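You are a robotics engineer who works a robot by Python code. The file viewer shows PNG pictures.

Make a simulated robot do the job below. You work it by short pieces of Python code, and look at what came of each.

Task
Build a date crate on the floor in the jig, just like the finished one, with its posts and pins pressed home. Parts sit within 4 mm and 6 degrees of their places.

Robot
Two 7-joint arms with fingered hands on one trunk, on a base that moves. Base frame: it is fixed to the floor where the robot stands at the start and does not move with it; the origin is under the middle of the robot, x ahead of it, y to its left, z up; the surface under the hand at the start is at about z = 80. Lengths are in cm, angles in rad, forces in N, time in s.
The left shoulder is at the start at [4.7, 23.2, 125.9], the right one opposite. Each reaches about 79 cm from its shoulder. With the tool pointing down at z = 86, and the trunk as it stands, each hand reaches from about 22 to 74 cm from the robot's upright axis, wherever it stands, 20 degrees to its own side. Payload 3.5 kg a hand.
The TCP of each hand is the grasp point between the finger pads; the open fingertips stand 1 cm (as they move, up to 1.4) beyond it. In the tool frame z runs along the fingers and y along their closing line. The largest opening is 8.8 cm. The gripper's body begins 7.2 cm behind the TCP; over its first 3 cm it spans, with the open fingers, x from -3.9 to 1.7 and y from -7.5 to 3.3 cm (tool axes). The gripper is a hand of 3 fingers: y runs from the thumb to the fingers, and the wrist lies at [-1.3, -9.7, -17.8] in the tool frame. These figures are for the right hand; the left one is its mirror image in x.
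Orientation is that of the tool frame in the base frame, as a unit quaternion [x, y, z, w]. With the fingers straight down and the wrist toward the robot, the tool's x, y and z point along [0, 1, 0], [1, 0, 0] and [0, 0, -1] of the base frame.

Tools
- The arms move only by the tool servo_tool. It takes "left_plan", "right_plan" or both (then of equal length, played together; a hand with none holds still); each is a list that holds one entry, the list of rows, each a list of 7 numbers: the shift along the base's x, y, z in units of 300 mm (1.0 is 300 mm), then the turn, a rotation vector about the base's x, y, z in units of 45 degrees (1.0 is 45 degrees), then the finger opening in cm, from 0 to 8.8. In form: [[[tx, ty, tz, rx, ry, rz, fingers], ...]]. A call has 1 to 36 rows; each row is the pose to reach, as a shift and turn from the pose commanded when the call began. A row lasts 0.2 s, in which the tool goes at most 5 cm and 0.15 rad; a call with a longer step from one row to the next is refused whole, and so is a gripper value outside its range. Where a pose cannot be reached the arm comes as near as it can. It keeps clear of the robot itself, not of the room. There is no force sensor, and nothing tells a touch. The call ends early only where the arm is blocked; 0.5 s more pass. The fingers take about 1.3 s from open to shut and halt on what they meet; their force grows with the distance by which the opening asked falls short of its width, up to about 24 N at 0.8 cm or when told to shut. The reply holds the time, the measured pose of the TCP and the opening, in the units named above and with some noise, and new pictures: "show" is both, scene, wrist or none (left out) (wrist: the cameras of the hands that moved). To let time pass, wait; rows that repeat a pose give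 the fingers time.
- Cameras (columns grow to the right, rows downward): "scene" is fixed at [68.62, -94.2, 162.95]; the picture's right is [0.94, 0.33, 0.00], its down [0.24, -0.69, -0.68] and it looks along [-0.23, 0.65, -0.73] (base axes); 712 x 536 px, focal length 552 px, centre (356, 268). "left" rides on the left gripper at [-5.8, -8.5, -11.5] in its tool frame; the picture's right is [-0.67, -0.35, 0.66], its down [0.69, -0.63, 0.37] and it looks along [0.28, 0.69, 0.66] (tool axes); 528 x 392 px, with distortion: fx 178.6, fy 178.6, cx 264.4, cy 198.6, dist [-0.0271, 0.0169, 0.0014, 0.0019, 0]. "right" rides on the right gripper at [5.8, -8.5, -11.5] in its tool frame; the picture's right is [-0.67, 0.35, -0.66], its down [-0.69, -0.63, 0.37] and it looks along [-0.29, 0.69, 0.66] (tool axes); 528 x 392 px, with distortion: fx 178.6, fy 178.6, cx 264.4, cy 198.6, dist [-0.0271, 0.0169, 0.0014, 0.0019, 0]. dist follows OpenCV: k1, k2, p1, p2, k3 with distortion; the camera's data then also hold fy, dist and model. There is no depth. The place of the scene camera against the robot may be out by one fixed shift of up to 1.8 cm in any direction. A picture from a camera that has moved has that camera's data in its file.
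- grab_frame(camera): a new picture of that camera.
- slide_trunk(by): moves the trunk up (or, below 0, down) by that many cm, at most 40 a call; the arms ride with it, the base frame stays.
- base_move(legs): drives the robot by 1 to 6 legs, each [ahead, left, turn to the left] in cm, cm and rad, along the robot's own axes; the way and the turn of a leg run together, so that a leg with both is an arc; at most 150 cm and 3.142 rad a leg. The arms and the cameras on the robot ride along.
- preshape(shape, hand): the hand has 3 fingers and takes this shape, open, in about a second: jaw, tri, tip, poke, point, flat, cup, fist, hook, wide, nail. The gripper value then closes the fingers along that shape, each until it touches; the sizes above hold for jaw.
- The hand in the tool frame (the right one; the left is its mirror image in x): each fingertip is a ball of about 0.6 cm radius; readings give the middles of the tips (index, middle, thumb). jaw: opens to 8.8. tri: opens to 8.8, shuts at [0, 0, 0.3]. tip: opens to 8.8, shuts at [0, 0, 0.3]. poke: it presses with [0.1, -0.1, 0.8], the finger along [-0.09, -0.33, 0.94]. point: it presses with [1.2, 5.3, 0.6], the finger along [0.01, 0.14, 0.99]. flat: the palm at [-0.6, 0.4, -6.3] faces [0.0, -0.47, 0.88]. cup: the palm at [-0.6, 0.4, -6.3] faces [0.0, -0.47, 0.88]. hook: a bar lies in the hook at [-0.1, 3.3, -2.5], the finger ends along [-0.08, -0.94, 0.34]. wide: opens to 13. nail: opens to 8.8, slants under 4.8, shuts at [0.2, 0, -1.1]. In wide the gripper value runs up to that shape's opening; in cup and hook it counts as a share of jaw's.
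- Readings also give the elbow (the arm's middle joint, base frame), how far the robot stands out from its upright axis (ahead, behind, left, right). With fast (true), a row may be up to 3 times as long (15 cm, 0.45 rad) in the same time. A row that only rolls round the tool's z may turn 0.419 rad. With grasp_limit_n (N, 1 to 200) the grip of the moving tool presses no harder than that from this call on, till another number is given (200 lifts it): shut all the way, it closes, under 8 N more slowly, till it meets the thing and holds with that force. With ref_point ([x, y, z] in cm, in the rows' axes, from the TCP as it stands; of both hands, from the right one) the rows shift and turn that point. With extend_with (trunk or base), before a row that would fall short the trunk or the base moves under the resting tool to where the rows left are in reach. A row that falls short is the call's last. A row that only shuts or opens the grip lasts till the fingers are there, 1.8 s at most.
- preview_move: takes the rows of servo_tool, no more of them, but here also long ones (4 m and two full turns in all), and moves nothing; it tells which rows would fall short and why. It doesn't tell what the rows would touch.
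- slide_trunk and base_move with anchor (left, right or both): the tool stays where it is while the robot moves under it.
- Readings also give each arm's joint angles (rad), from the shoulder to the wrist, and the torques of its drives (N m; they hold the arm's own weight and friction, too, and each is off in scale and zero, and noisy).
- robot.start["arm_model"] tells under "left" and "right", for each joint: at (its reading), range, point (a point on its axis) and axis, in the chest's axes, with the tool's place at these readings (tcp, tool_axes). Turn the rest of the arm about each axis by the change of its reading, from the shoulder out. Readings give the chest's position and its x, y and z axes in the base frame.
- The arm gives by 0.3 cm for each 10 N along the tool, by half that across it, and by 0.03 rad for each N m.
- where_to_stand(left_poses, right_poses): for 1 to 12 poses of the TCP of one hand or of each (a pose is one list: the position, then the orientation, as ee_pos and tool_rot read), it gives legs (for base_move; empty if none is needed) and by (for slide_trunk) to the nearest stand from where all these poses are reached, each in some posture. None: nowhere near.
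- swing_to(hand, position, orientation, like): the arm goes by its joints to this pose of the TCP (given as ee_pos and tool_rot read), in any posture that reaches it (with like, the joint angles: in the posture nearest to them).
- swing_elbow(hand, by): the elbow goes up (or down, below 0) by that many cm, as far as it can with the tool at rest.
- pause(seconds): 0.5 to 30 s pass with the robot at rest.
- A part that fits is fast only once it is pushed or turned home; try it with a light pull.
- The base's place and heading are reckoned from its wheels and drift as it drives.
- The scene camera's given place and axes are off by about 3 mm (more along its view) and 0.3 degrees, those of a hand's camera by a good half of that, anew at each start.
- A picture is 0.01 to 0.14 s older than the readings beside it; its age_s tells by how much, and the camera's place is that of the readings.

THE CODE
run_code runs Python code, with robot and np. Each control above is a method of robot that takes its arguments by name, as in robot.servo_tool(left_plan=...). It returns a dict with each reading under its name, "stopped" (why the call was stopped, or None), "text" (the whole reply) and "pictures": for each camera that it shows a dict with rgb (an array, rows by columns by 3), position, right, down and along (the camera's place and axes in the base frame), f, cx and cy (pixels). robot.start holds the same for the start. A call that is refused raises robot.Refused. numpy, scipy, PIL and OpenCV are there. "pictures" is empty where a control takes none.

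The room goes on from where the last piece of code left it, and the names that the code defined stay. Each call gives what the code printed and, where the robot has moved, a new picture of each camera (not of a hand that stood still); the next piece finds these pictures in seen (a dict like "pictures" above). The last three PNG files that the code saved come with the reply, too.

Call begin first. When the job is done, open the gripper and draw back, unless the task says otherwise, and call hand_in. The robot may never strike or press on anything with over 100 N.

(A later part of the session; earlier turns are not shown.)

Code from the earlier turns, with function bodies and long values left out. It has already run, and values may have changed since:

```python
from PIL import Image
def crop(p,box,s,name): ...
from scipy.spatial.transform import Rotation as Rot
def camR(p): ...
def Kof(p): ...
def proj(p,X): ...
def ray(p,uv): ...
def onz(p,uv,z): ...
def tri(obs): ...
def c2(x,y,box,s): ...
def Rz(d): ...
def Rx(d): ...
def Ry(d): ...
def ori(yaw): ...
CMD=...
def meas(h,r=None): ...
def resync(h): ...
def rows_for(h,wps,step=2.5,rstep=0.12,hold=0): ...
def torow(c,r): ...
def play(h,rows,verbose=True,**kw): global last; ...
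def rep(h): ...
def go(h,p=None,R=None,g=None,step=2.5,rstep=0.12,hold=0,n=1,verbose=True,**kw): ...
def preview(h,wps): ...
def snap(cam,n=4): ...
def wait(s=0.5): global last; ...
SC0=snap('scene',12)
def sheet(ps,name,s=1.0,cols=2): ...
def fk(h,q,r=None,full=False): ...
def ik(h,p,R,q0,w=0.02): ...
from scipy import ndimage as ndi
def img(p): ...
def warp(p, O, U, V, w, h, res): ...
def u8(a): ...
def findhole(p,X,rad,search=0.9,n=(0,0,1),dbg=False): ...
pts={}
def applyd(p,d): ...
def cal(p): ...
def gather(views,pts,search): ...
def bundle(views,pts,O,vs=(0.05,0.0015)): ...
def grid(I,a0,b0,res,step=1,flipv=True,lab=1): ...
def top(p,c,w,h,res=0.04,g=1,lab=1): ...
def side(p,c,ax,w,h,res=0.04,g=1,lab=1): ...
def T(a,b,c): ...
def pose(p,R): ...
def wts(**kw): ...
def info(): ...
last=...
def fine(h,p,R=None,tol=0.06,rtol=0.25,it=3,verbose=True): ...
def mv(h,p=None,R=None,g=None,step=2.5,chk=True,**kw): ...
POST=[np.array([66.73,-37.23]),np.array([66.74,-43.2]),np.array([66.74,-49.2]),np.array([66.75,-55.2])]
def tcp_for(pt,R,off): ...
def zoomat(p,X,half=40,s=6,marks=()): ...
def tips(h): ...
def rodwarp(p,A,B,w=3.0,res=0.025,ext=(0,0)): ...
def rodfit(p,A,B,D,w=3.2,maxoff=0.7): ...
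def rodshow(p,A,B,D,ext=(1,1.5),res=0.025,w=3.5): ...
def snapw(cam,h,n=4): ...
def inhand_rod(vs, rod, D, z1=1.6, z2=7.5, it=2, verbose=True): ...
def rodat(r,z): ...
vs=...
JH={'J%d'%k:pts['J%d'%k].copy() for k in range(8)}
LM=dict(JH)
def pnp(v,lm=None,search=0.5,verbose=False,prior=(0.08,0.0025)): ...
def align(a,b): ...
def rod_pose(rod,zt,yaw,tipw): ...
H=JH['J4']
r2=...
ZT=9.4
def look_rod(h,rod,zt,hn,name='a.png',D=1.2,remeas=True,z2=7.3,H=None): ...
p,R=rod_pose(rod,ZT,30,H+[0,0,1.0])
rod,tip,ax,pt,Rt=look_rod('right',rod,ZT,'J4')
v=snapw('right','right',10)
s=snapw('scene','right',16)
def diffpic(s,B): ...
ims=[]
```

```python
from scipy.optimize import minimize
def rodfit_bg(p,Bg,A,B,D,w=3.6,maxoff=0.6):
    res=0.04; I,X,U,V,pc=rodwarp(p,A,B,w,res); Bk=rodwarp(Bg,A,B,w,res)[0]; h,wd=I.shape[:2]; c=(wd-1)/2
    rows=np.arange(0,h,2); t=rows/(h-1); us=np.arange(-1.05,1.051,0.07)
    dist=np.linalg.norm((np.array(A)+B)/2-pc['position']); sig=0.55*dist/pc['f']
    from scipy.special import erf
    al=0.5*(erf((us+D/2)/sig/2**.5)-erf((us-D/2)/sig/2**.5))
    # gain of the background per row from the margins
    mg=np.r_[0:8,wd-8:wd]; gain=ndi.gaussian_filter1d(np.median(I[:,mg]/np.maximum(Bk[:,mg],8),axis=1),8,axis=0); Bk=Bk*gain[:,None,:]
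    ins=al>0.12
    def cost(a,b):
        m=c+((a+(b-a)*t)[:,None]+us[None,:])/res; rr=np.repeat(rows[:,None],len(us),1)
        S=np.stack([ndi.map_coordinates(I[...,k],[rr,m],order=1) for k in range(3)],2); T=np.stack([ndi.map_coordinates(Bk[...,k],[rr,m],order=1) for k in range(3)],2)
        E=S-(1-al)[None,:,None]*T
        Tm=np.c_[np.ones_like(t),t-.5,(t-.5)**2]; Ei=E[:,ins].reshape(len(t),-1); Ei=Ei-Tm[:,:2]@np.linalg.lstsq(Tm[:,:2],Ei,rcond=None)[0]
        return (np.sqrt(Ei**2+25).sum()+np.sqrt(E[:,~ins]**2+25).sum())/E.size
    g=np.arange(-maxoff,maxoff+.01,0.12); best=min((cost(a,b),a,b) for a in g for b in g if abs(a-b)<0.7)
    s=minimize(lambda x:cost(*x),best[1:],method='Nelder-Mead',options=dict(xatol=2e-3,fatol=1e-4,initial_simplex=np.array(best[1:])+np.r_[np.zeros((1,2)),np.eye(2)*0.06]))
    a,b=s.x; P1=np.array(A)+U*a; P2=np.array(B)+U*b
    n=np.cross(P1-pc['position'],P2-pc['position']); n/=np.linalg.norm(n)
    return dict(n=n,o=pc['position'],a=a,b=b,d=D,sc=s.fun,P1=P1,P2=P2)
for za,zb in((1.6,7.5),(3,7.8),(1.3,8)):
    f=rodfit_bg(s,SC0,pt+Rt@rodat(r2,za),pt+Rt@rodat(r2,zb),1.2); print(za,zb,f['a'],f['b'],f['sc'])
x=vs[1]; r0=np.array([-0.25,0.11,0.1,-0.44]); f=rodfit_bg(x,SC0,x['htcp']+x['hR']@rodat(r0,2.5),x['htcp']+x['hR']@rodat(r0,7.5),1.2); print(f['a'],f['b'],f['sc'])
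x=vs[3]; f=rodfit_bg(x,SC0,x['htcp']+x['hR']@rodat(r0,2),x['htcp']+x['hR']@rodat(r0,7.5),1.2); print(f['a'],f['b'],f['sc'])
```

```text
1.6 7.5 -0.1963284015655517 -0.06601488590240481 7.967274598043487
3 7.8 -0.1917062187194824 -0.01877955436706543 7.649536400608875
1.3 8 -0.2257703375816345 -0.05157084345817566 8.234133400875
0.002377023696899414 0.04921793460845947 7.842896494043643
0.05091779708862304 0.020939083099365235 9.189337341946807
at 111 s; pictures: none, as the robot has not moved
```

```python
BG=SC0
def inhand_rod(vs,rod,D,z1=1.6,z2=7.5,it=2,verbose=True):
    rod=np.array(rod,float)
    for k in range(it):
        Am=[];bm=[]
        for v in vs:
            za=z1 if v['cam']=='scene' else z1+1.3
            A=v['htcp']+v['hR']@rodat(rod,za); B=v['htcp']+v['hR']@rodat(rod,z2)
            f=rodfit_bg(v,BG,A,B,D,maxoff=0.84 if k==0 else 0.24) if v['cam']=='scene' else rodfit(v,A,B,D,maxoff=0.7 if k==0 else 0.3)
            n=v['hR'].T@f['n']; o=v['hR'].T@(f['o']-v['htcp']); wt=1.0 if v['cam']=='scene' else 1.6
            if verbose and k==it-1: print(v['cam'],np.round([f['a'],f['b'],f['d'],f['sc']],3),n)
            for z in(za,z2):
                s=z/9; Am.append(wt*np.array([n[0]*(1-s),n[1]*(1-s),n[0]*s,n[1]*s])); bm.append(wt*(n@o-n[2]*z))
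        Am=np.array(Am);bm=np.array(bm); rod=np.linalg.lstsq(Am,bm,rcond=None)[0]
    if verbose: print('rod',rod,'res',Am@rod-bm)
    return rod
def look_rod(h,rod,zt,hn,name='a.png',D=1.2,remeas=True,z2=7.5,H=None):
    H=JH[hn] if H is None else H
    v=snapw(h,h); s=snapw('scene',h,8)
    pt,Rt,q=pnp(v,{k:x for k,x in LM.items() if k!=hn})
    s['htcp'],s['hR']=pt,Rt
    if remeas: rod=inhand_rod([v,s],rod,D,it=2,verbose=False,z2=z2)
    tip=pt+Rt@rodat(rod,zt); ax=Rt@(rodat(rod,9)-rodat(rod,0))/9
    print('pnp dp',pt-v['tcp'],'rod',rod,'tip-hole',tip-H,'tilt deg',np.degrees(ax[:2]),'tips',last[h+'_fingertips'])
    sheet([rodshow(x,x['htcp']+x['hR']@rodat(rod,0),x['htcp']+x['hR']@rodat(rod,zt),D,ext=(3.6,2.5),w=4.5) for x in(v,s)],name,1.3)
    return rod,tip,ax,pt,Rt
def correct(h,tip,ax,pt,tipw,gain=1.0,tilt=True,**kw):
    dR=align(ax,np.array([0,0,-1.])) if tilt else np.eye(3)
    pn=np.array(tipw)+dR@(pt-tip)
    return go(h,CMD[h]['p']+(pn-pt)*gain,dR@CMD[h]['R'],step=0.4,rstep=0.04,hold=1,**kw)
ZT=9.25
rod,tip,ax,pt,Rt=look_rod('right',r2,ZT,'J4')
correct('right',tip,ax,pt,H+[0,0,0.45])
rod,tip,ax,pt,Rt=look_rod('right',rod,ZT,'J4')
```

```text
pnp dp [ 0.12 -0.03  0.05] rod [-0.17  0.35  0.73 -1.14] tip-hole [0.32 0.03 1.1 ] tilt deg [1.33 0.03] tips [[0.67, 0.2, 0.23], [-1.06, 1.04, 0.56], [0.24, -0.27, 0.15]]
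right at [53.9   2.25 95.55] err [ 0.14 -0.11 -0.07] rot err deg [ 0.25 -0.19  0.34] grip 0.13 t 111.9
pnp dp [ 0.04  0.03 -0.07] rod [-0.2   0.42  0.7  -0.94] tip-hole [0.09 0.01 0.4 ] tilt deg [1.14 0.45] tips [[0.67, 0.2, 0.23], [-1.06, 1.04, 0.56], [0.24, -0.27, 0.15]]
at 112 s; pictures: scene, right, a.png
```

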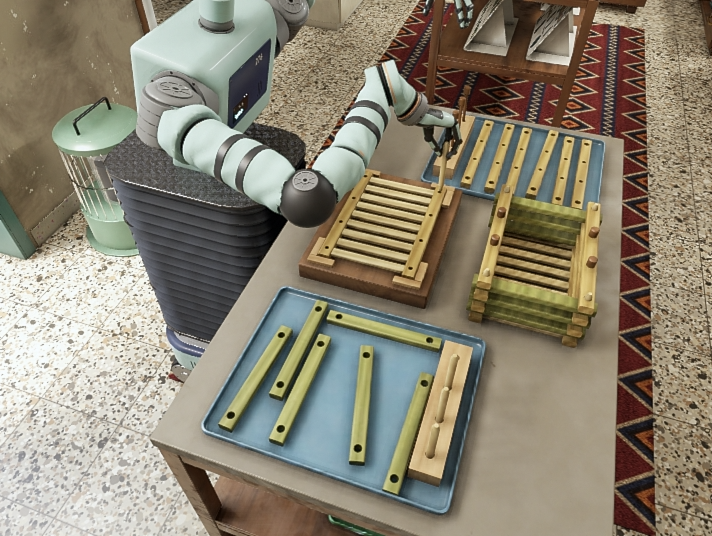

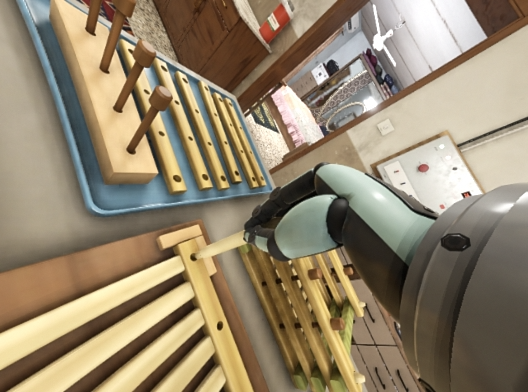

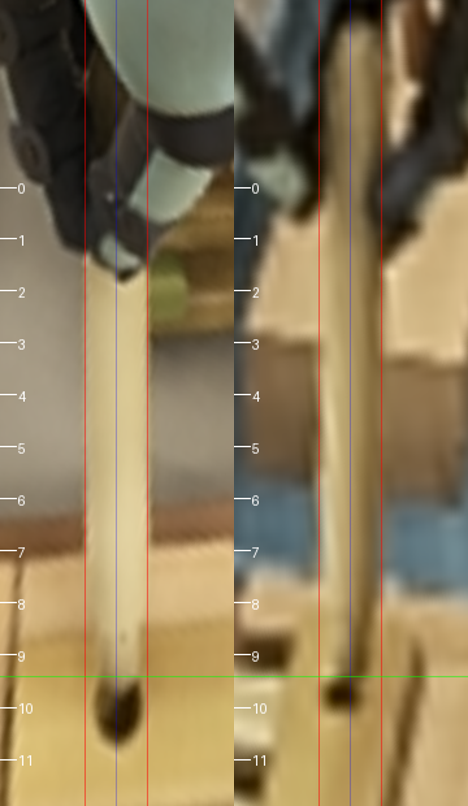

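```python
correct('right',tip,ax,pt,H+[-0.04,0,0.25])
go('right',CMD['right']['p']+[0,0,-0.85],step=0.2,hold=1)
rod,tip,ax,pt,Rt=look_rod('right',rod,ZT,'J4',z2=7.2)
```

```text
right at [53.91  2.43 95.43] err [ 0.09  0.01 -0.05] rot err deg [ 0.27 -0.4   0.51] grip 0.13 t 112.6
right at [54.03  2.22 94.51] err [ 0.21 -0.2  -0.12] rot err deg [ 0.27 -0.4   0.51] grip 0.15 t 113.9
pnp dp [0.08 0.03 0.14] rod [-0.19  0.44  0.77 -0.99] tip-hole [-0.02 -0.03 -0.46] tilt deg [-0.65  0.23] tips [[0.67, 0.2, 0.23], [-1.06, 1.04, 0.56], [0.24, -0.27, 0.15]]
at 114 s; pictures: scene, right, a.png
```

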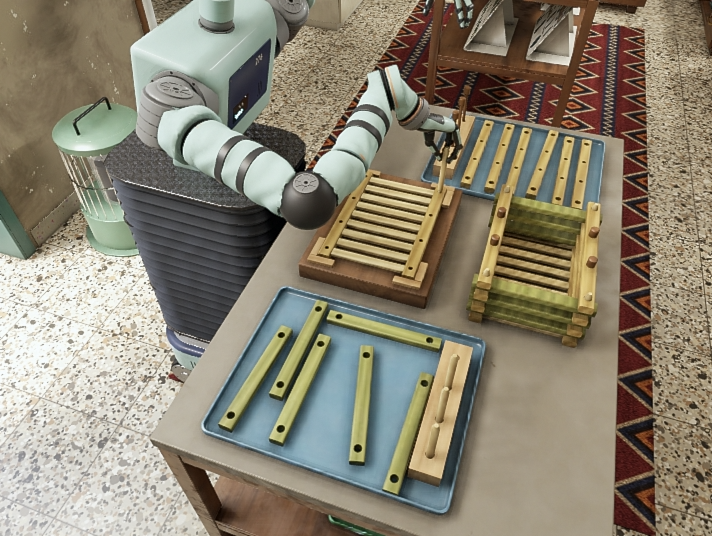

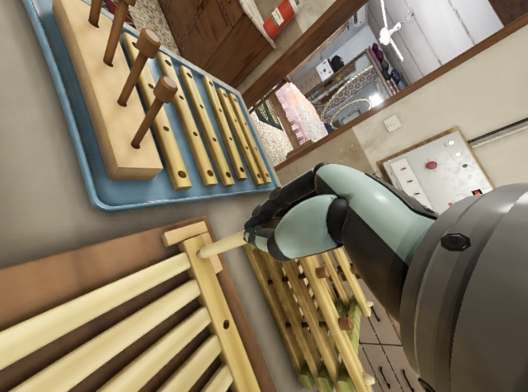

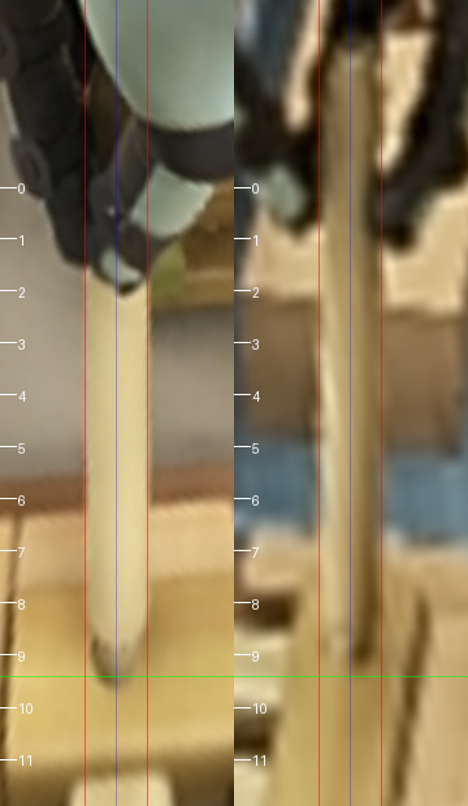

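```python
def jac(h,r=None):
    r=r or last; p,R,P_,A_=fk(h,r[h+'_joint angles'],r,full=True)
    return np.cross(A_,(p-P_)/100.)   # 7x3
def force(h,t0,r=None):
    r=r or last; J=jac(h,r); dt=np.array(r[h+'_joint torques'])-t0
    w=np.array([1,1,1,1,2,2,2.]); return -np.linalg.lstsq(J*w[:,None],dt*w,rcond=None)[0]   # force on the hand
def tq(h): return np.array(last[h+'_joint torques'])
t0=tq('right'); z0=meas('right')[0][2]
for k in range(5):
    go('right',CMD['right']['p']+[0,0,-0.3],step=0.15,hold=1,verbose=False)
    print(round(CMD['right']['p'][2],2),meas('right')[0],'F',force('right',t0),last['right_fingertips'])
rod,tip,ax,pt,Rt=look_rod('right',rod,ZT,'J4',z2=7.0)
```

```text
94.33 [54.09  2.22 94.19] F [ 0.28 -0.32 -0.04] [[0.67, 0.2, 0.23], [-1.06, 1.04, 0.56], [0.24, -0.27, 0.15]]
94.03 [53.97  2.2  93.91] F [-0.75 -0.55  0.64] [[0.67, 0.2, 0.23], [-1.06, 1.04, 0.56], [0.24, -0.27, 0.15]]
93.73 [53.9   2.42 93.62] F [-2.4  -0.78  3.66] [[0.67, 0.2, 0.23], [-1.03, 0.98, 0.44], [0.24, -0.27, 0.15]]
93.43 [53.85  2.45 93.59] F [-1.4  -0.7   6.16] [[0.67, 0.2, 0.23], [-1.03, 0.98, 0.44], [0.24, -0.27, 0.15]]
93.13 [53.98  2.35 93.55] F [-2.23 -0.11  9.03] [[0.67, 0.2, 0.23], [-1.03, 0.98, 0.44], [0.14, -0.38, 0.16]]
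pnp dp [-0.08  0.04  0.07] rod [-0.3   0.45  0.56 -0.84] tip-hole [ 0.03  0.04 -1.45] tilt deg [0.59 0.41] tips [[0.67, 0.2, 0.23], [-1.03, 0.98, 0.44], [0.14, -0.38, 0.16]]
at 118 s; pictures: scene, right, a.png
```

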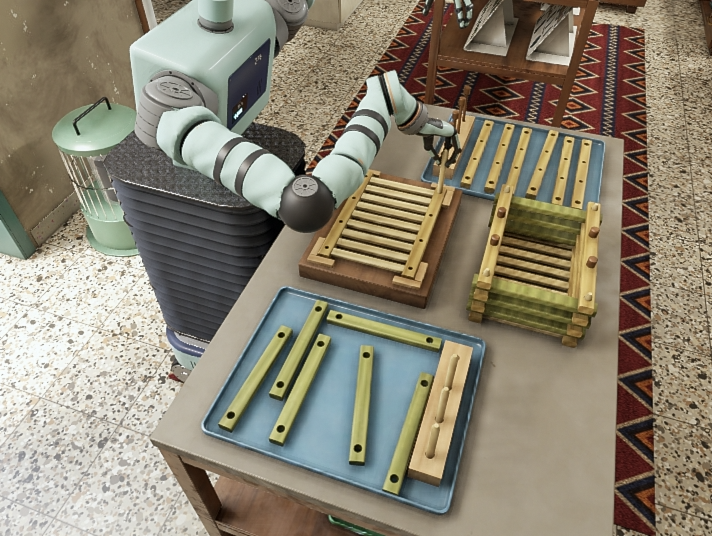

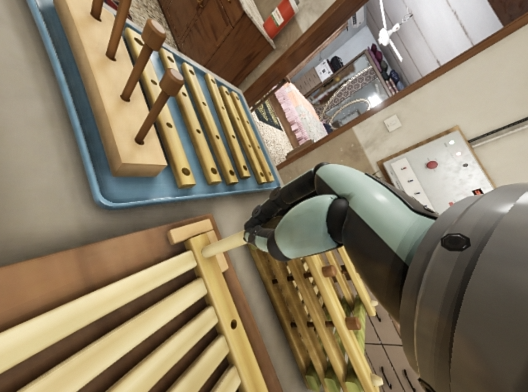

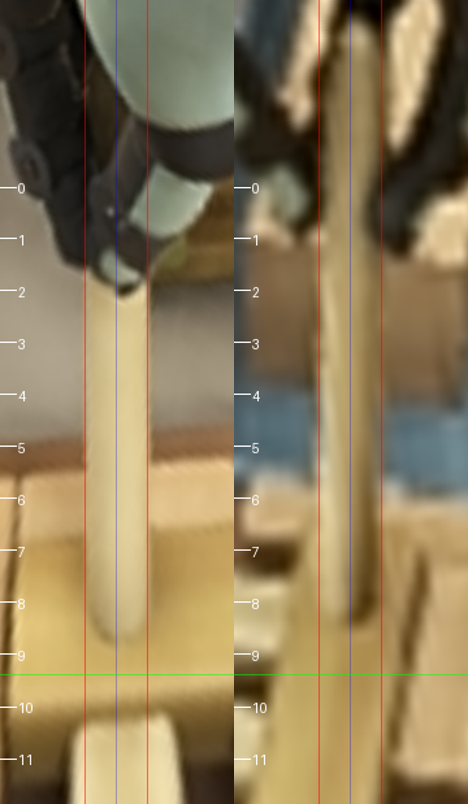

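```python
for k in range(4):
    go('right',CMD['right']['p']+[0,0,-0.3],step=0.15,hold=1,verbose=False)
    print(round(CMD['right']['p'][2],2),meas('right')[0],'F',force('right',t0),last['right_fingertips'])
    if force('right',t0)[2]>22: break
rod,tip,ax,pt,Rt=look_rod('right',rod,ZT,'J4',z2=6.6)
s=snap('scene',10); sheet([side(s,[H[0],H[1],91],'x',6,14,0.02)],'b.png',cols=1)
```

```text
92.83 [53.88  2.31 93.14] F [1.25 1.56 7.7 ] [[0.67, 0.2, 0.23], [-1.03, 0.98, 0.44], [0.18, -0.27, 0.11]]
92.53 [53.8   2.23 92.89] F [0.66 0.53 9.43] [[0.67, 0.2, 0.23], [-1.03, 0.98, 0.44], [0.18, -0.27, 0.11]]
92.23 [53.92  2.34 92.64] F [2.34 1.26 8.46] [[0.67, 0.2, 0.23], [-1.03, 0.98, 0.44], [0.18, -0.27, 0.11]]
91.93 [53.91  2.38 92.4 ] F [-0.04 -0.35 10.61] [[0.67, 0.2, 0.23], [-1.03, 0.98, 0.44], [0.18, -0.27, 0.11]]
pnp dp [-0.01  0.05  0.01] rod [-0.32  0.44  0.58 -0.91] tip-hole [-0.05  0.04 -2.67] tilt deg [0.1  0.33] tips [[0.67, 0.2, 0.23], [-1.03, 0.98, 0.44], [0.18, -0.27, 0.11]]
at 121 s; pictures: scene, right, a.png, b.png
```

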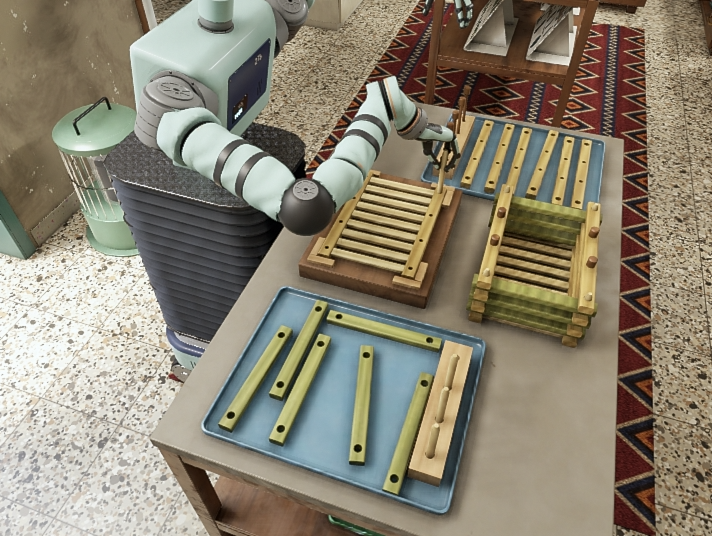

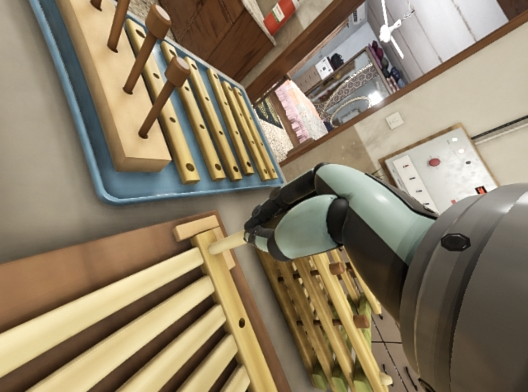

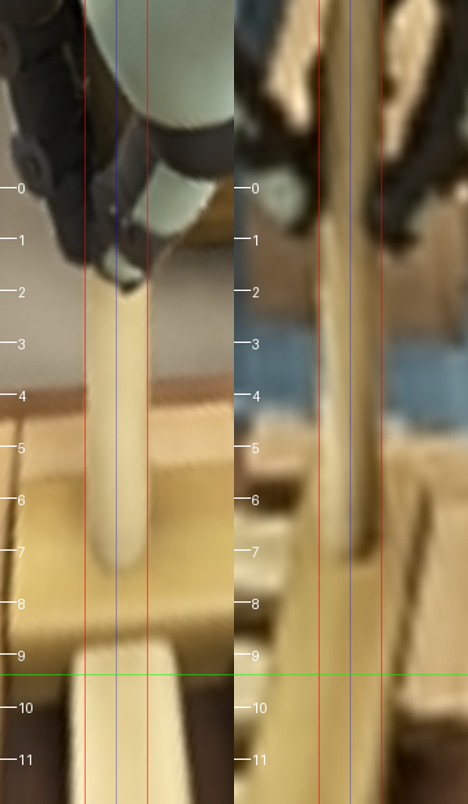

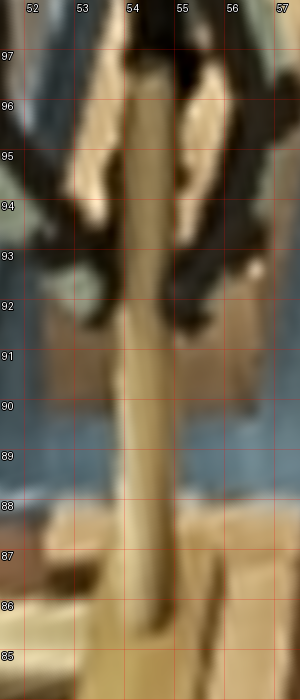

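```python
for k in range(4):
    go('right',CMD['right']['p']+[0,0,0.3],step=0.15,hold=1,verbose=False)
    print(round(CMD['right']['p'][2],2),meas('right')[0],'F',force('right',t0),last['right_fingertips'])
s2=snap('scene',10); v=snap('right'); sheet([side(s,[H[0],H[1],91],'x',6,14,0.02),side(s2,[H[0],H[1],91],'x',6,14,0.02),zoomat(v,H,25,12,[H])],'b.png',cols=3)
```

```text
92.23 [53.94  2.38 92.42] F [0.85 1.36 4.1 ] [[0.67, 0.2, 0.23], [-1.03, 0.98, 0.44], [0.18, -0.27, 0.11]]
92.53 [54.07  2.27 92.55] F [ 0.13  0.81 -0.44] [[0.7, 0.23, 0.16], [-1.03, 0.98, 0.44], [0.18, -0.27, 0.11]]
92.83 [53.95  2.13 92.73] F [-2.04 -1.54 -0.71] [[0.7, 0.23, 0.16], [-1.03, 0.98, 0.44], [0.18, -0.27, 0.11]]
93.13 [53.93  2.2  93.07] F [-0.94 -0.62 -1.74] [[0.7, 0.23, 0.16], [-1.03, 0.98, 0.44], [0.18, -0.27, 0.11]]
at 123 s; pictures: scene, right, b.png
```

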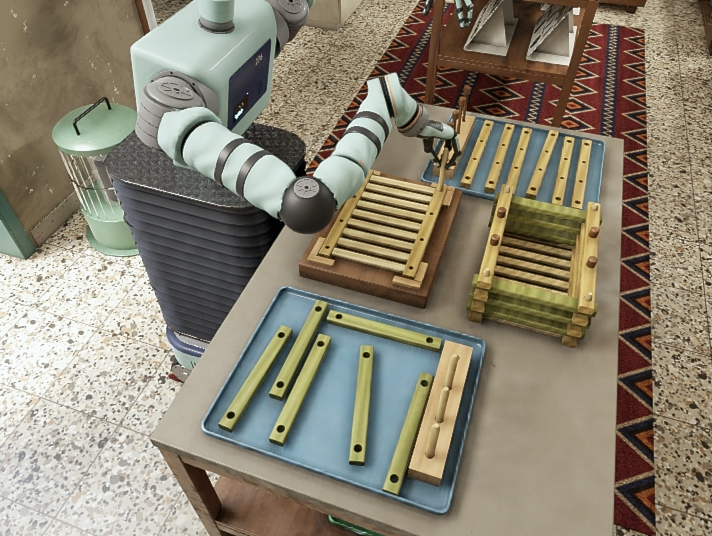

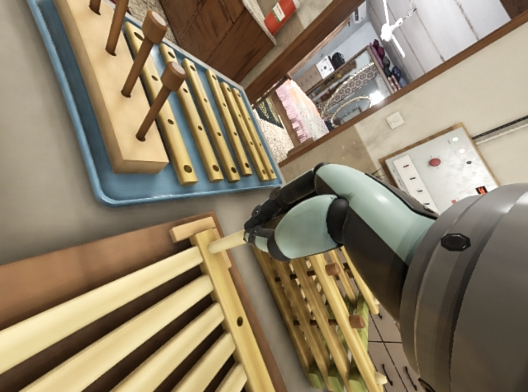

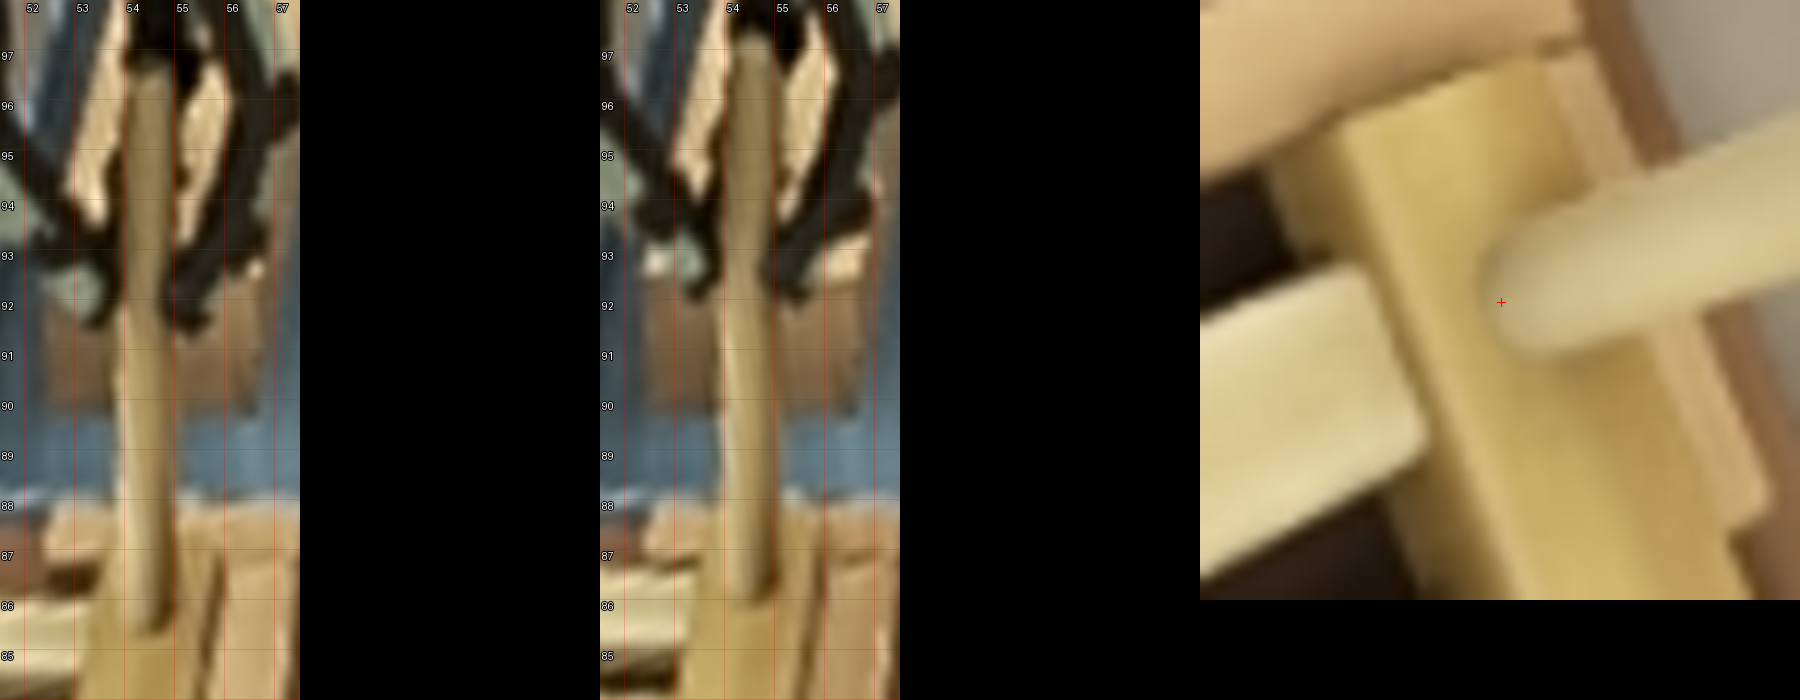

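```python
for k in range(4):
    go('right',CMD['right']['p']+[0,0,-0.27],step=0.15,hold=1,verbose=False)
    print(round(CMD['right']['p'][2],2),meas('right')[0],'F',force('right',t0))
go('right',CMD['right']['p']+[0,0,0.3],step=0.15,verbose=False)
go('right',g=4.0,n=3); 
go('right',CMD['right']['p']+[0,0,4],step=1); 
# keep the fingers centred on the post while rising
mv('right',CMD['right']['p']+[0,0,6],step=1.5); mv('right',[50,-4,106],ori(20)); wait(0.5)
v=snap('right'); s2=snap('scene',10)
pt,Rt,q=pnp(v,{k:x for k,x in LM.items() if k[0]!='J'},verbose=True)
for n in JH:
    o=[(q,findhole(cal(v),JH[n],0.42)),(cal(s2),findhole(cal(s2),JH[n],0.42))]
    print(n,[None if d is None else onz(c,d['uv'],JH[n][2])-JH[n] for c,d in o])
sheet([side(s2,[H[0],H[1],91],'x',6,14,0.02),side(v,[H[0],H[1],91],'y',6,14,0.02)],'b.png',cols=2)
```

```text
92.86 [53.81  2.34 92.8 ] F [ 0.09  0.43 -0.75]
92.59 [53.98  2.26 92.59] F [-0.55 -0.87 -0.62]
92.32 [53.96  2.27 92.37] F [-0.33 -0.38  4.43]
92.05 [53.96  2.27 92.32] F [-0.69 -0.3   7.62]
right at [54.    2.16 92.31] err [ 0.18 -0.26 -0.04] rot err deg [ 0.22 -0.1   0.09] grip 3.86 t 129.4
right at [54.05  2.2  96.31] err [ 0.23 -0.22 -0.04] rot err deg [ 0.07 -0.14  0.08] grip 3.85 t 130.6
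right at [ 53.87   2.32 102.37] err [ 0.05 -0.1   0.02] rot err deg [ 0.22 -0.1   0.09] grip 3.86 t 131.7
right at [ 49.99  -4.09 105.93] err [-0.01 -0.09 -0.07] rot err deg [ 0.06 -0.32  0.36] grip 3.86 t 133.1
pnp ['G3b', 'G5a', 'Y0a', 'Y0b', 'Y0c', 'Y0d', 'Y1a', 'Y1b', 'Y1c', 'Y1d', 'Y2a', 'Y2b', 'Y2c', 'Y2d', 'Y3a', 'Y3b', 'Y3c', 'Y3d', 'Y4a', 'Y4b', 'Y4c', 'Y5a', 'Y5b', 'Y5c', 'Y5d'] res 0.252 dp [ 0.12 -0.01  0.03] dR [ 0.08 -0.07 -0.06]
J0 [array([0.14, 0.02, 0.  ]), array([0.05, 0.08, 0.  ])]
J1 [array([0.11, 0.03, 0.  ]), array([0.05, 0.06, 0.  ])]
J2 [None, array([0.01, 0.08, 0.  ])]
J3 [None, array([0.01, 0.07, 0.  ])]
J4 [None, None]
J5 [array([0.1 , 0.02, 0.  ]), array([0.05, 0.07, 0.  ])]
J6 [array([0.08, 0.05, 0.  ]), array([0.04, 0.08, 0.  ])]
J7 [array([0.05, 0.04, 0.  ]), array([0.03, 0.06, 0.  ])]
at 134 s; pictures: scene, right, b.png
```

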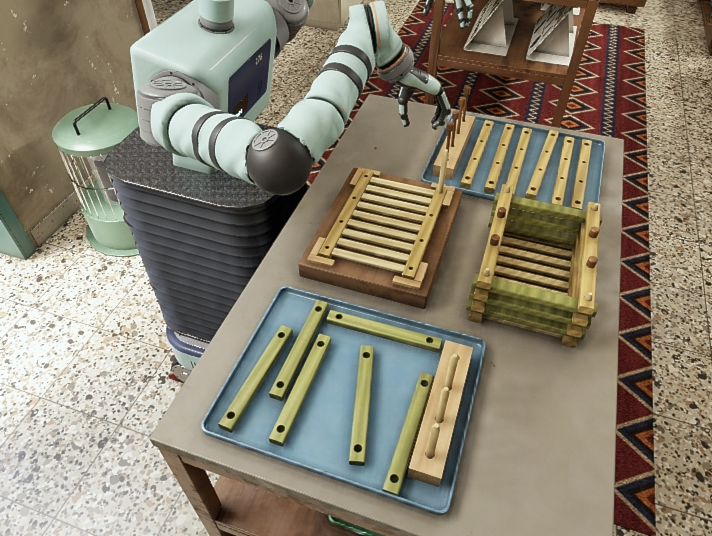

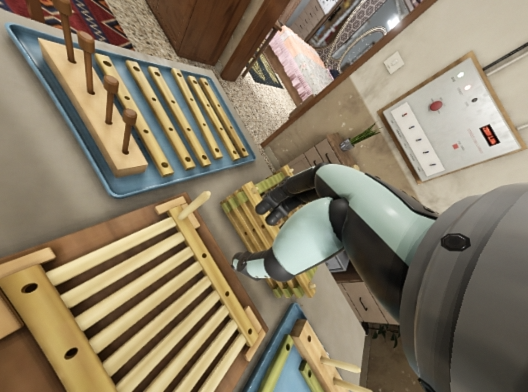

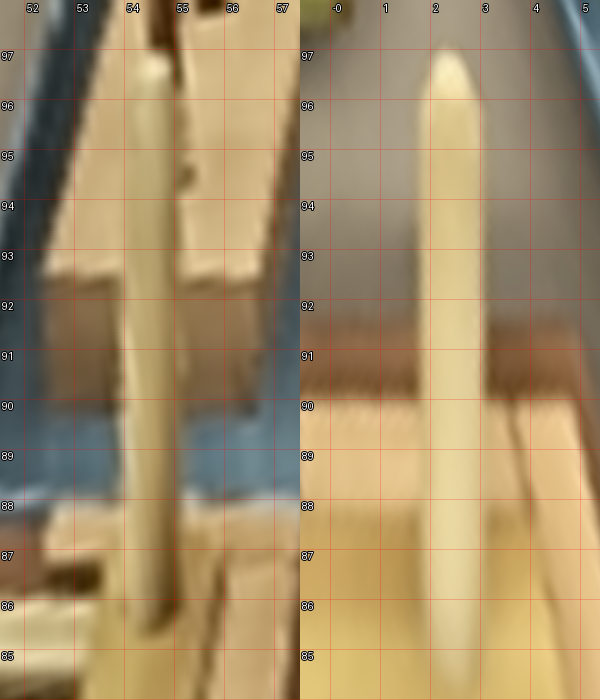

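```python
for n in JH: JH[n]=JH[n]+[0.05,0.06,0]; LM[n]=JH[n].copy()
LM.pop('J4'); BG=s2
def truepose(h,excl=()):
    v=snapw(h,h,3); pt,Rt,q=pnp(v,{k:x for k,x in LM.items() if k not in excl}); return pt,Rt,v
def servo(h,p,R,tol=0.08,it=3,excl=(),verbose=True):
    for k in range(it):
        pt,Rt,v=truepose(h,excl); e=np.array(p)-pt; dR=R@Rt.T
        if np.linalg.norm(e)<tol and Rot.from_matrix(dR).magnitude()<0.008: break
        go(h,CMD[h]['p']+e*(0.8 if k else 1),dR@CMD[h]['R'],step=0.6,hold=1,verbose=False)
    else: pt,Rt,v=truepose(h,excl)
    if verbose: print('servo err',pt-p,np.degrees(Rot.from_matrix(Rt@R.T).as_rotvec()))
    return pt,Rt
def pick_post(k,yaw,f=7):
    R=ori(yaw); tgt=tcp_for([*POST[k],89.8],R,[-0.15,0.1,0.3])
    resync('right'); mv('right',[tgt[0],tgt[1],104],R,g=3.6,step=3.5); mv('right',tgt+[0,0,5],R); servo('right',tgt+[0,0,5],R,tol=0.15,it=1)
    go('right',CMD['right']['p']+[0,0,-5],step=1.2,hold=1); servo('right',tgt,R)
    go('right',g=1.8,n=3,grasp_limit_n=5,verbose=False); go('right',g=0,grasp_limit_n=f,verbose=False); wait(0.5); print(last['right_grip_width'],last['right_fingertips'])
    p0=CMD['right']['p'].copy(); go('right',p0+[0,0,4.5],step=0.8,verbose=False); go('right',p0+[0,0,13],step=1.5); print(last['right_grip_width'],last['right_fingertips'])
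pick_post(1,-15)
mv('right',[56,-46,102],ori(10)); wait(0.5); vs=[snapw('right','right'),snapw('scene','right',8)]
rod=inhand_rod(vs,[-0.15,0.1,-0.15,0.1],1.2,z1=2.2); print(last['right_fingertips'])
sheet([rodshow(v,v['htcp']+v['hR']@rodat(rod,0),v['htcp']+v['hR']@rodat(rod,9.45),1.2,ext=(3.6,2)) for v in vs],'a.png',1.3,cols=2)
```

```text
right at [ 66.79 -42.82 103.91] err [ 0.11  0.21 -0.09] rot err deg [ 0.5   0.1  -0.27] grip 3.71 t 137.3
right at [ 66.91 -42.87  95.13] err [0.23 0.16 0.03] rot err deg [ 0.5   0.1  -0.27] grip 3.71 t 138.7
servo err [ 0.08 -0.01 -0.06] [-0.16 -0.15  0.12]
right at [ 66.65 -43.2   90.1 ] err [ 0.18 -0.03  0.06] rot err deg [ 0.22 -0.02 -0.27] grip 3.71 t 140.6
servo err [ 0.04  0.02 -0.  ] [ 0.08  0.61 -0.07]
0.31 [[0.48, 0.15, 0.27], [-0.86, 0.95, 0.42], [0.13, -0.75, 0.19]]
right at [ 66.59 -43.25 103.16] err [ 0.07 -0.06  0.17] rot err deg [ 0.26  0.33 -0.21] grip 0.33 t 149.0
0.33 [[0.4, 0.3, 0.18], [-0.86, 0.95, 0.42], [0.11, -0.68, 0.24]]
right at [ 55.92 -46.13 101.88] err [-0.08 -0.13 -0.12] rot err deg [ 0.24  0.1  -0.34] grip 0.28 t 151.1
right [-0.   -0.    1.23  0.5 ] [ 0.76  0.65 -0.05]
scene [ 0.03 -0.01  1.2   8.01] [-0.05 -1.   -0.02]
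rod [-0.56  0.23  0.31 -0.03] res [-0.  0. -0.  0.]
[[0.48, 0.09, 0.13], [-0.89, 0.93, 0.46], [0.14, -0.78, 0.18]]
at 152 s; pictures: scene, right, a.png
```

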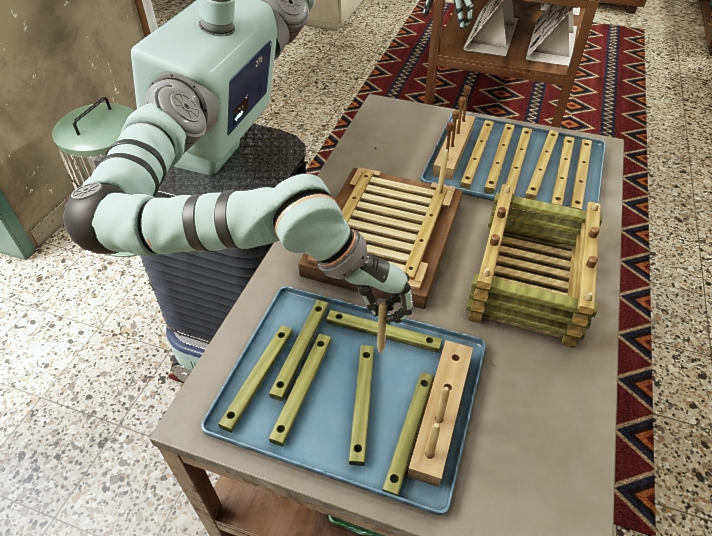

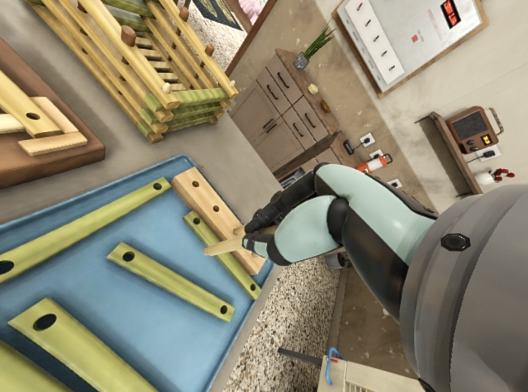

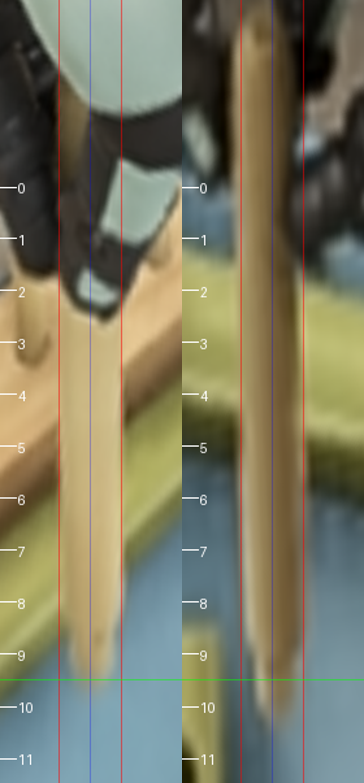

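```python
rod=np.array([-0.5,0.15,0.17,0.18]); ZT=9.5; H=JH['J0']
p,R=rod_pose(rod,ZT,45,H+[0,0,1.3])
resync('right'); mv('right',[48,-25,106],ori(40),step=3.5); mv('right',[p[0],p[1],103],R,step=3); mv('right',p,R,step=1.5); info()
rod,tip,ax,pt,Rt=look_rod('right',rod,ZT,'J0')
```

```text
right at [ 48.05 -24.98 106.1 ] err [0.05 0.02 0.1 ] rot err deg [-0.01  0.26  0.46] grip 0.26 t 153.8
right at [ 37.47   2.71 103.07] err [0.39 0.03 0.07] rot err deg [-0.13 -0.23  0.19] grip 0.26 t 156.4
right at [37.29  2.84 96.68] err [0.21 0.16 0.12] rot err deg [-0.19 -0.08  0.18] grip 0.2 t 157.9
chest [3.72, 0.18, 109.49] pitch 12.5 [-16.9, 28.6] base [-0.05, -0.06, 0.001] out [52.4, 23.0, 59.4, 37.7]
  left [45.83, 32.23, 109.94] [1.131, 1.852, -0.426, 2.049, 2.253, -1.456, 0.775] elbow [14.09, 51.93, 118.76]
  right [37.29, 2.84, 96.68] [1.724, 0.728, -1.134, 2.339, 1.625, -1.752, 1.728] elbow [38.91, -31.54, 112.11]
pnp dp [ 0.1  -0.06  0.06] rod [-0.53 -0.28 -0.02 -0.18] tip-hole [ 0.25 -0.32  1.5 ] tilt deg [ 1.35 -0.58] tips [[0.31, 0.0, 0.19], [-0.93, 0.76, 0.28], [0.1, -0.82, 0.21]]
at 158 s; pictures: scene, right, a.png
```

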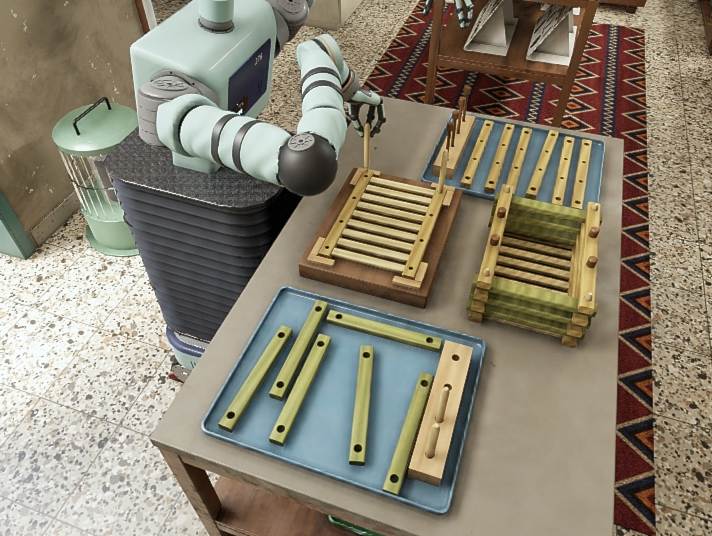

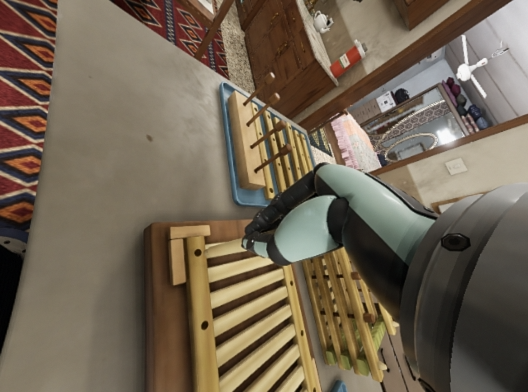

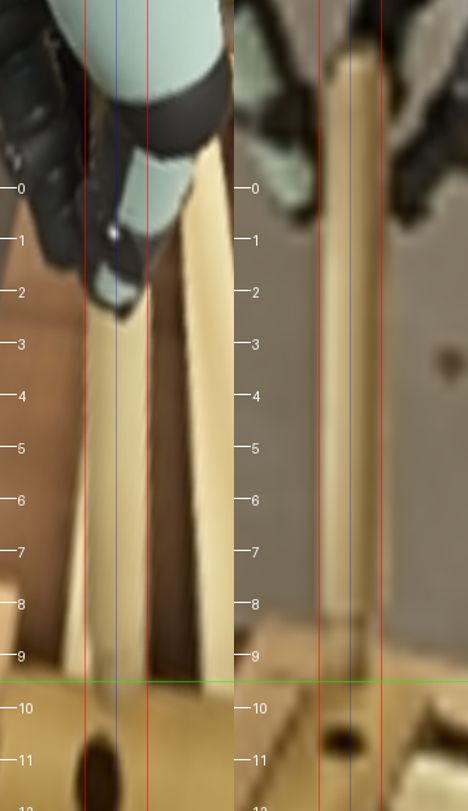

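```python
ZT=9.4
tip=pt+Rt@rodat(rod,ZT)
correct('right',tip,ax,pt,H+[0,0,0.45])
rod,tip,ax,pt,Rt=look_rod('right',rod,ZT,'J0')
```

```text
right at [37.31  3.02 95.5 ] err [0.26 0.12 0.08] rot err deg [-0.2  -0.05  0.05] grip 0.02 t 159.1
pnp dp [ 0.09 -0.   -0.07] rod [-0.72 -0.44 -0.47 -0.21] tip-hole [ 0.33 -0.32  0.3 ] tilt deg [ 1.65 -0.52] tips [[0.41, -0.1, 0.22], [-0.93, 0.76, 0.28], [0.1, -0.83, 0.31]]
at 159 s; pictures: scene, right, a.png
```

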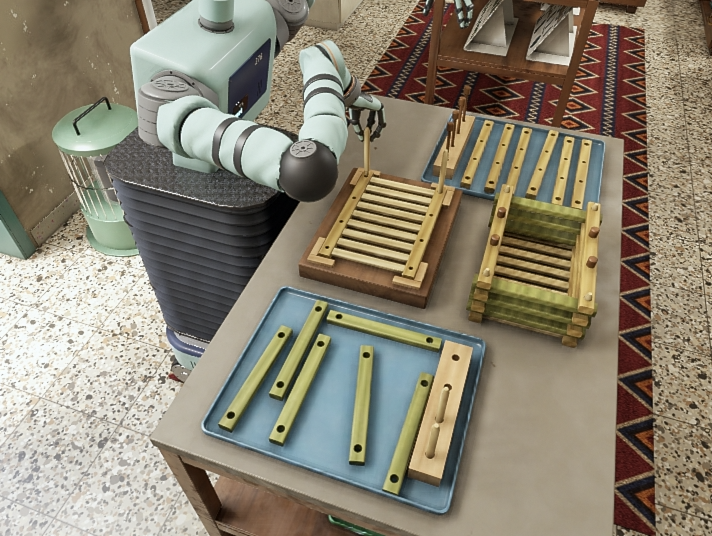

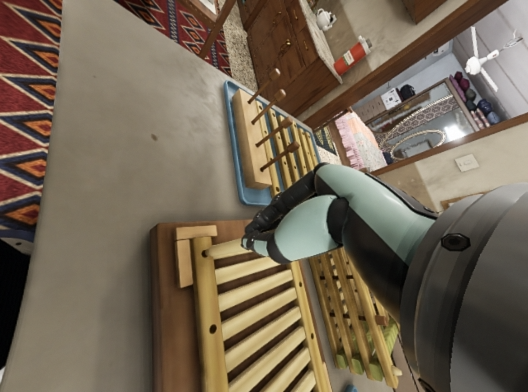

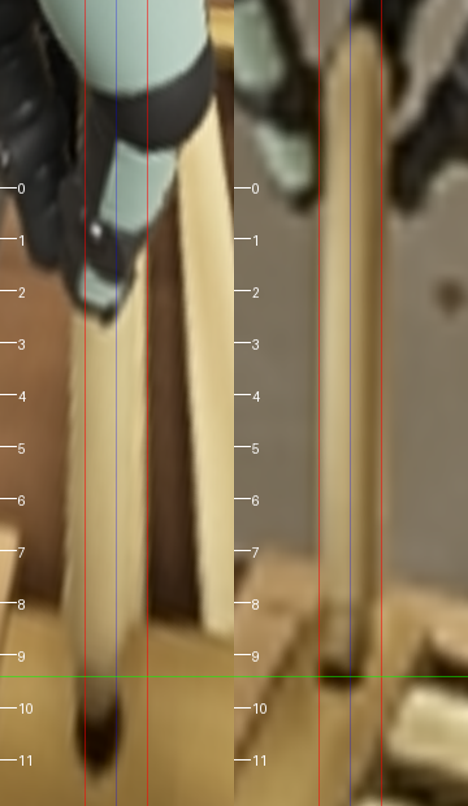

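```python
go('right',CMD['right']['p']+[-0.05,0,-0.3],step=0.15,verbose=False); t0=tq('right')
for k in range(3):
    go('right',CMD['right']['p']+[0,0,-0.4],step=0.2,verbose=False)
    print(round(CMD['right']['p'][2],2),meas('right')[0],'F',force('right',t0),last['right_fingertips'])
    if force('right',t0)[2]>3: break
def peek(h,H,name='a.png',zc=5.5):
    v=snap(h); s=snap('scene',8)
    ims=[rodshow(x,H+[0,0,10.8],H,1.2,ext=(1.5,2),w=5) for x in (v,s)]
    sheet(ims,name,1.3); return v,s
v,s=peek('right',H)
```

```text
94.72 [37.03  3.15 94.85] F [ 0.05  1.19 -0.91] [[0.53, 0.23, 0.27], [-0.94, 0.47, 0.21], [0.04, -0.54, 0.21]]
94.32 [37.22  3.11 94.62] F [-0.58  0.64 -0.45] [[0.53, 0.23, 0.27], [-0.91, 0.31, 0.19], [-0.04, -0.41, 0.14]]
93.92 [37.33  2.96 94.06] F [ 0.67  1.45 -1.8 ] [[0.53, 0.23, 0.27], [-0.91, 0.31, 0.19], [-0.04, -0.41, 0.14]]
at 162 s; pictures: scene, right, a.png
```

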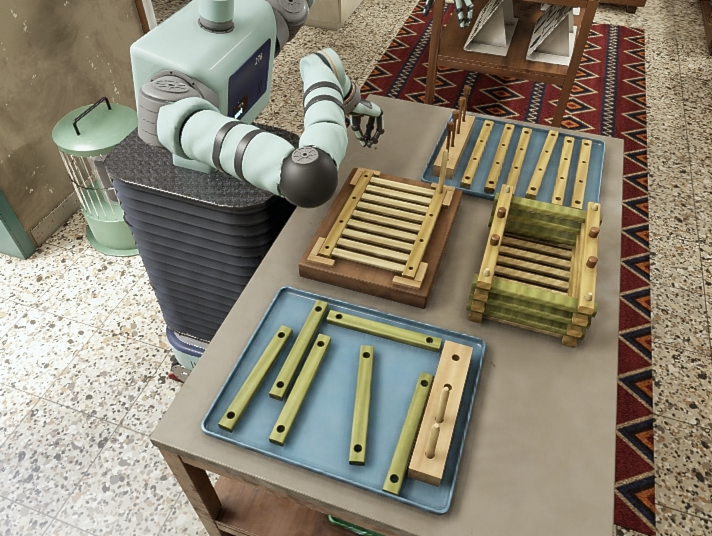

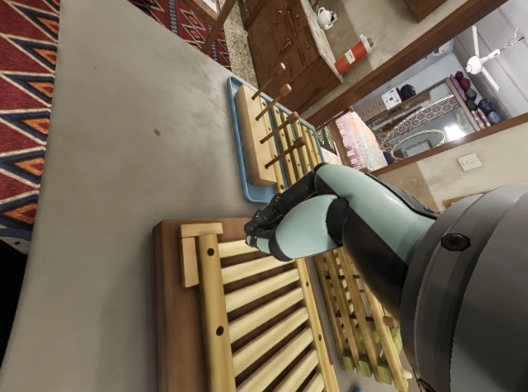

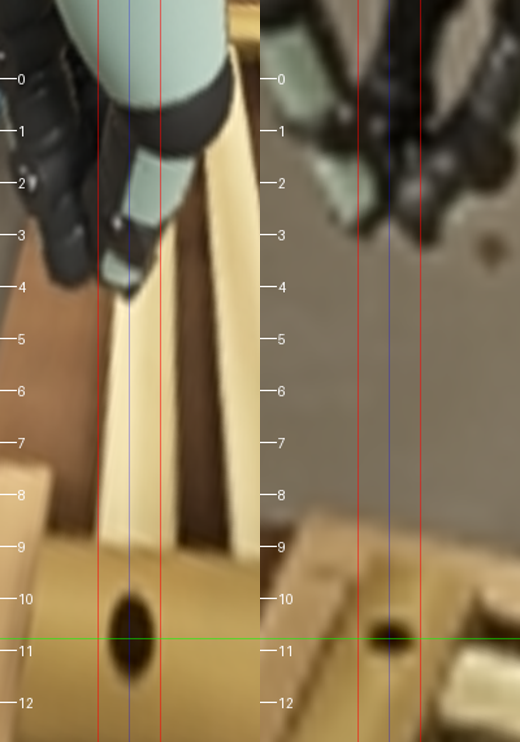

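```python
go('right',CMD['right']['p']+[0,0,12],step=3,g=4)
v=snap('right'); l=snap('left')
mv('right',[46,-36,112],ori(60),step=3.5); v2=snap('right'); s=snap('scene',8)
sheet([v,l,v2],'a.png',1.4)
d=np.abs(img(s)/img(s).mean()-img(SC0)/img(SC0).mean())*300
Image.fromarray(u8(d)).resize((1068,804)).save('b.png')
```

```text
right at [ 37.41   3.24 106.19] err [0.41 0.34 0.27] rot err deg [-0.09 -0.1   0.06] grip 3.67 t 163.9
right at [ 46.23 -36.   112.04] err [0.23 0.   0.04] rot err deg [-0.03 -0.11  0.09] grip 3.83 t 167.4
at 167 s; pictures: scene, right, a.png, b.png
```

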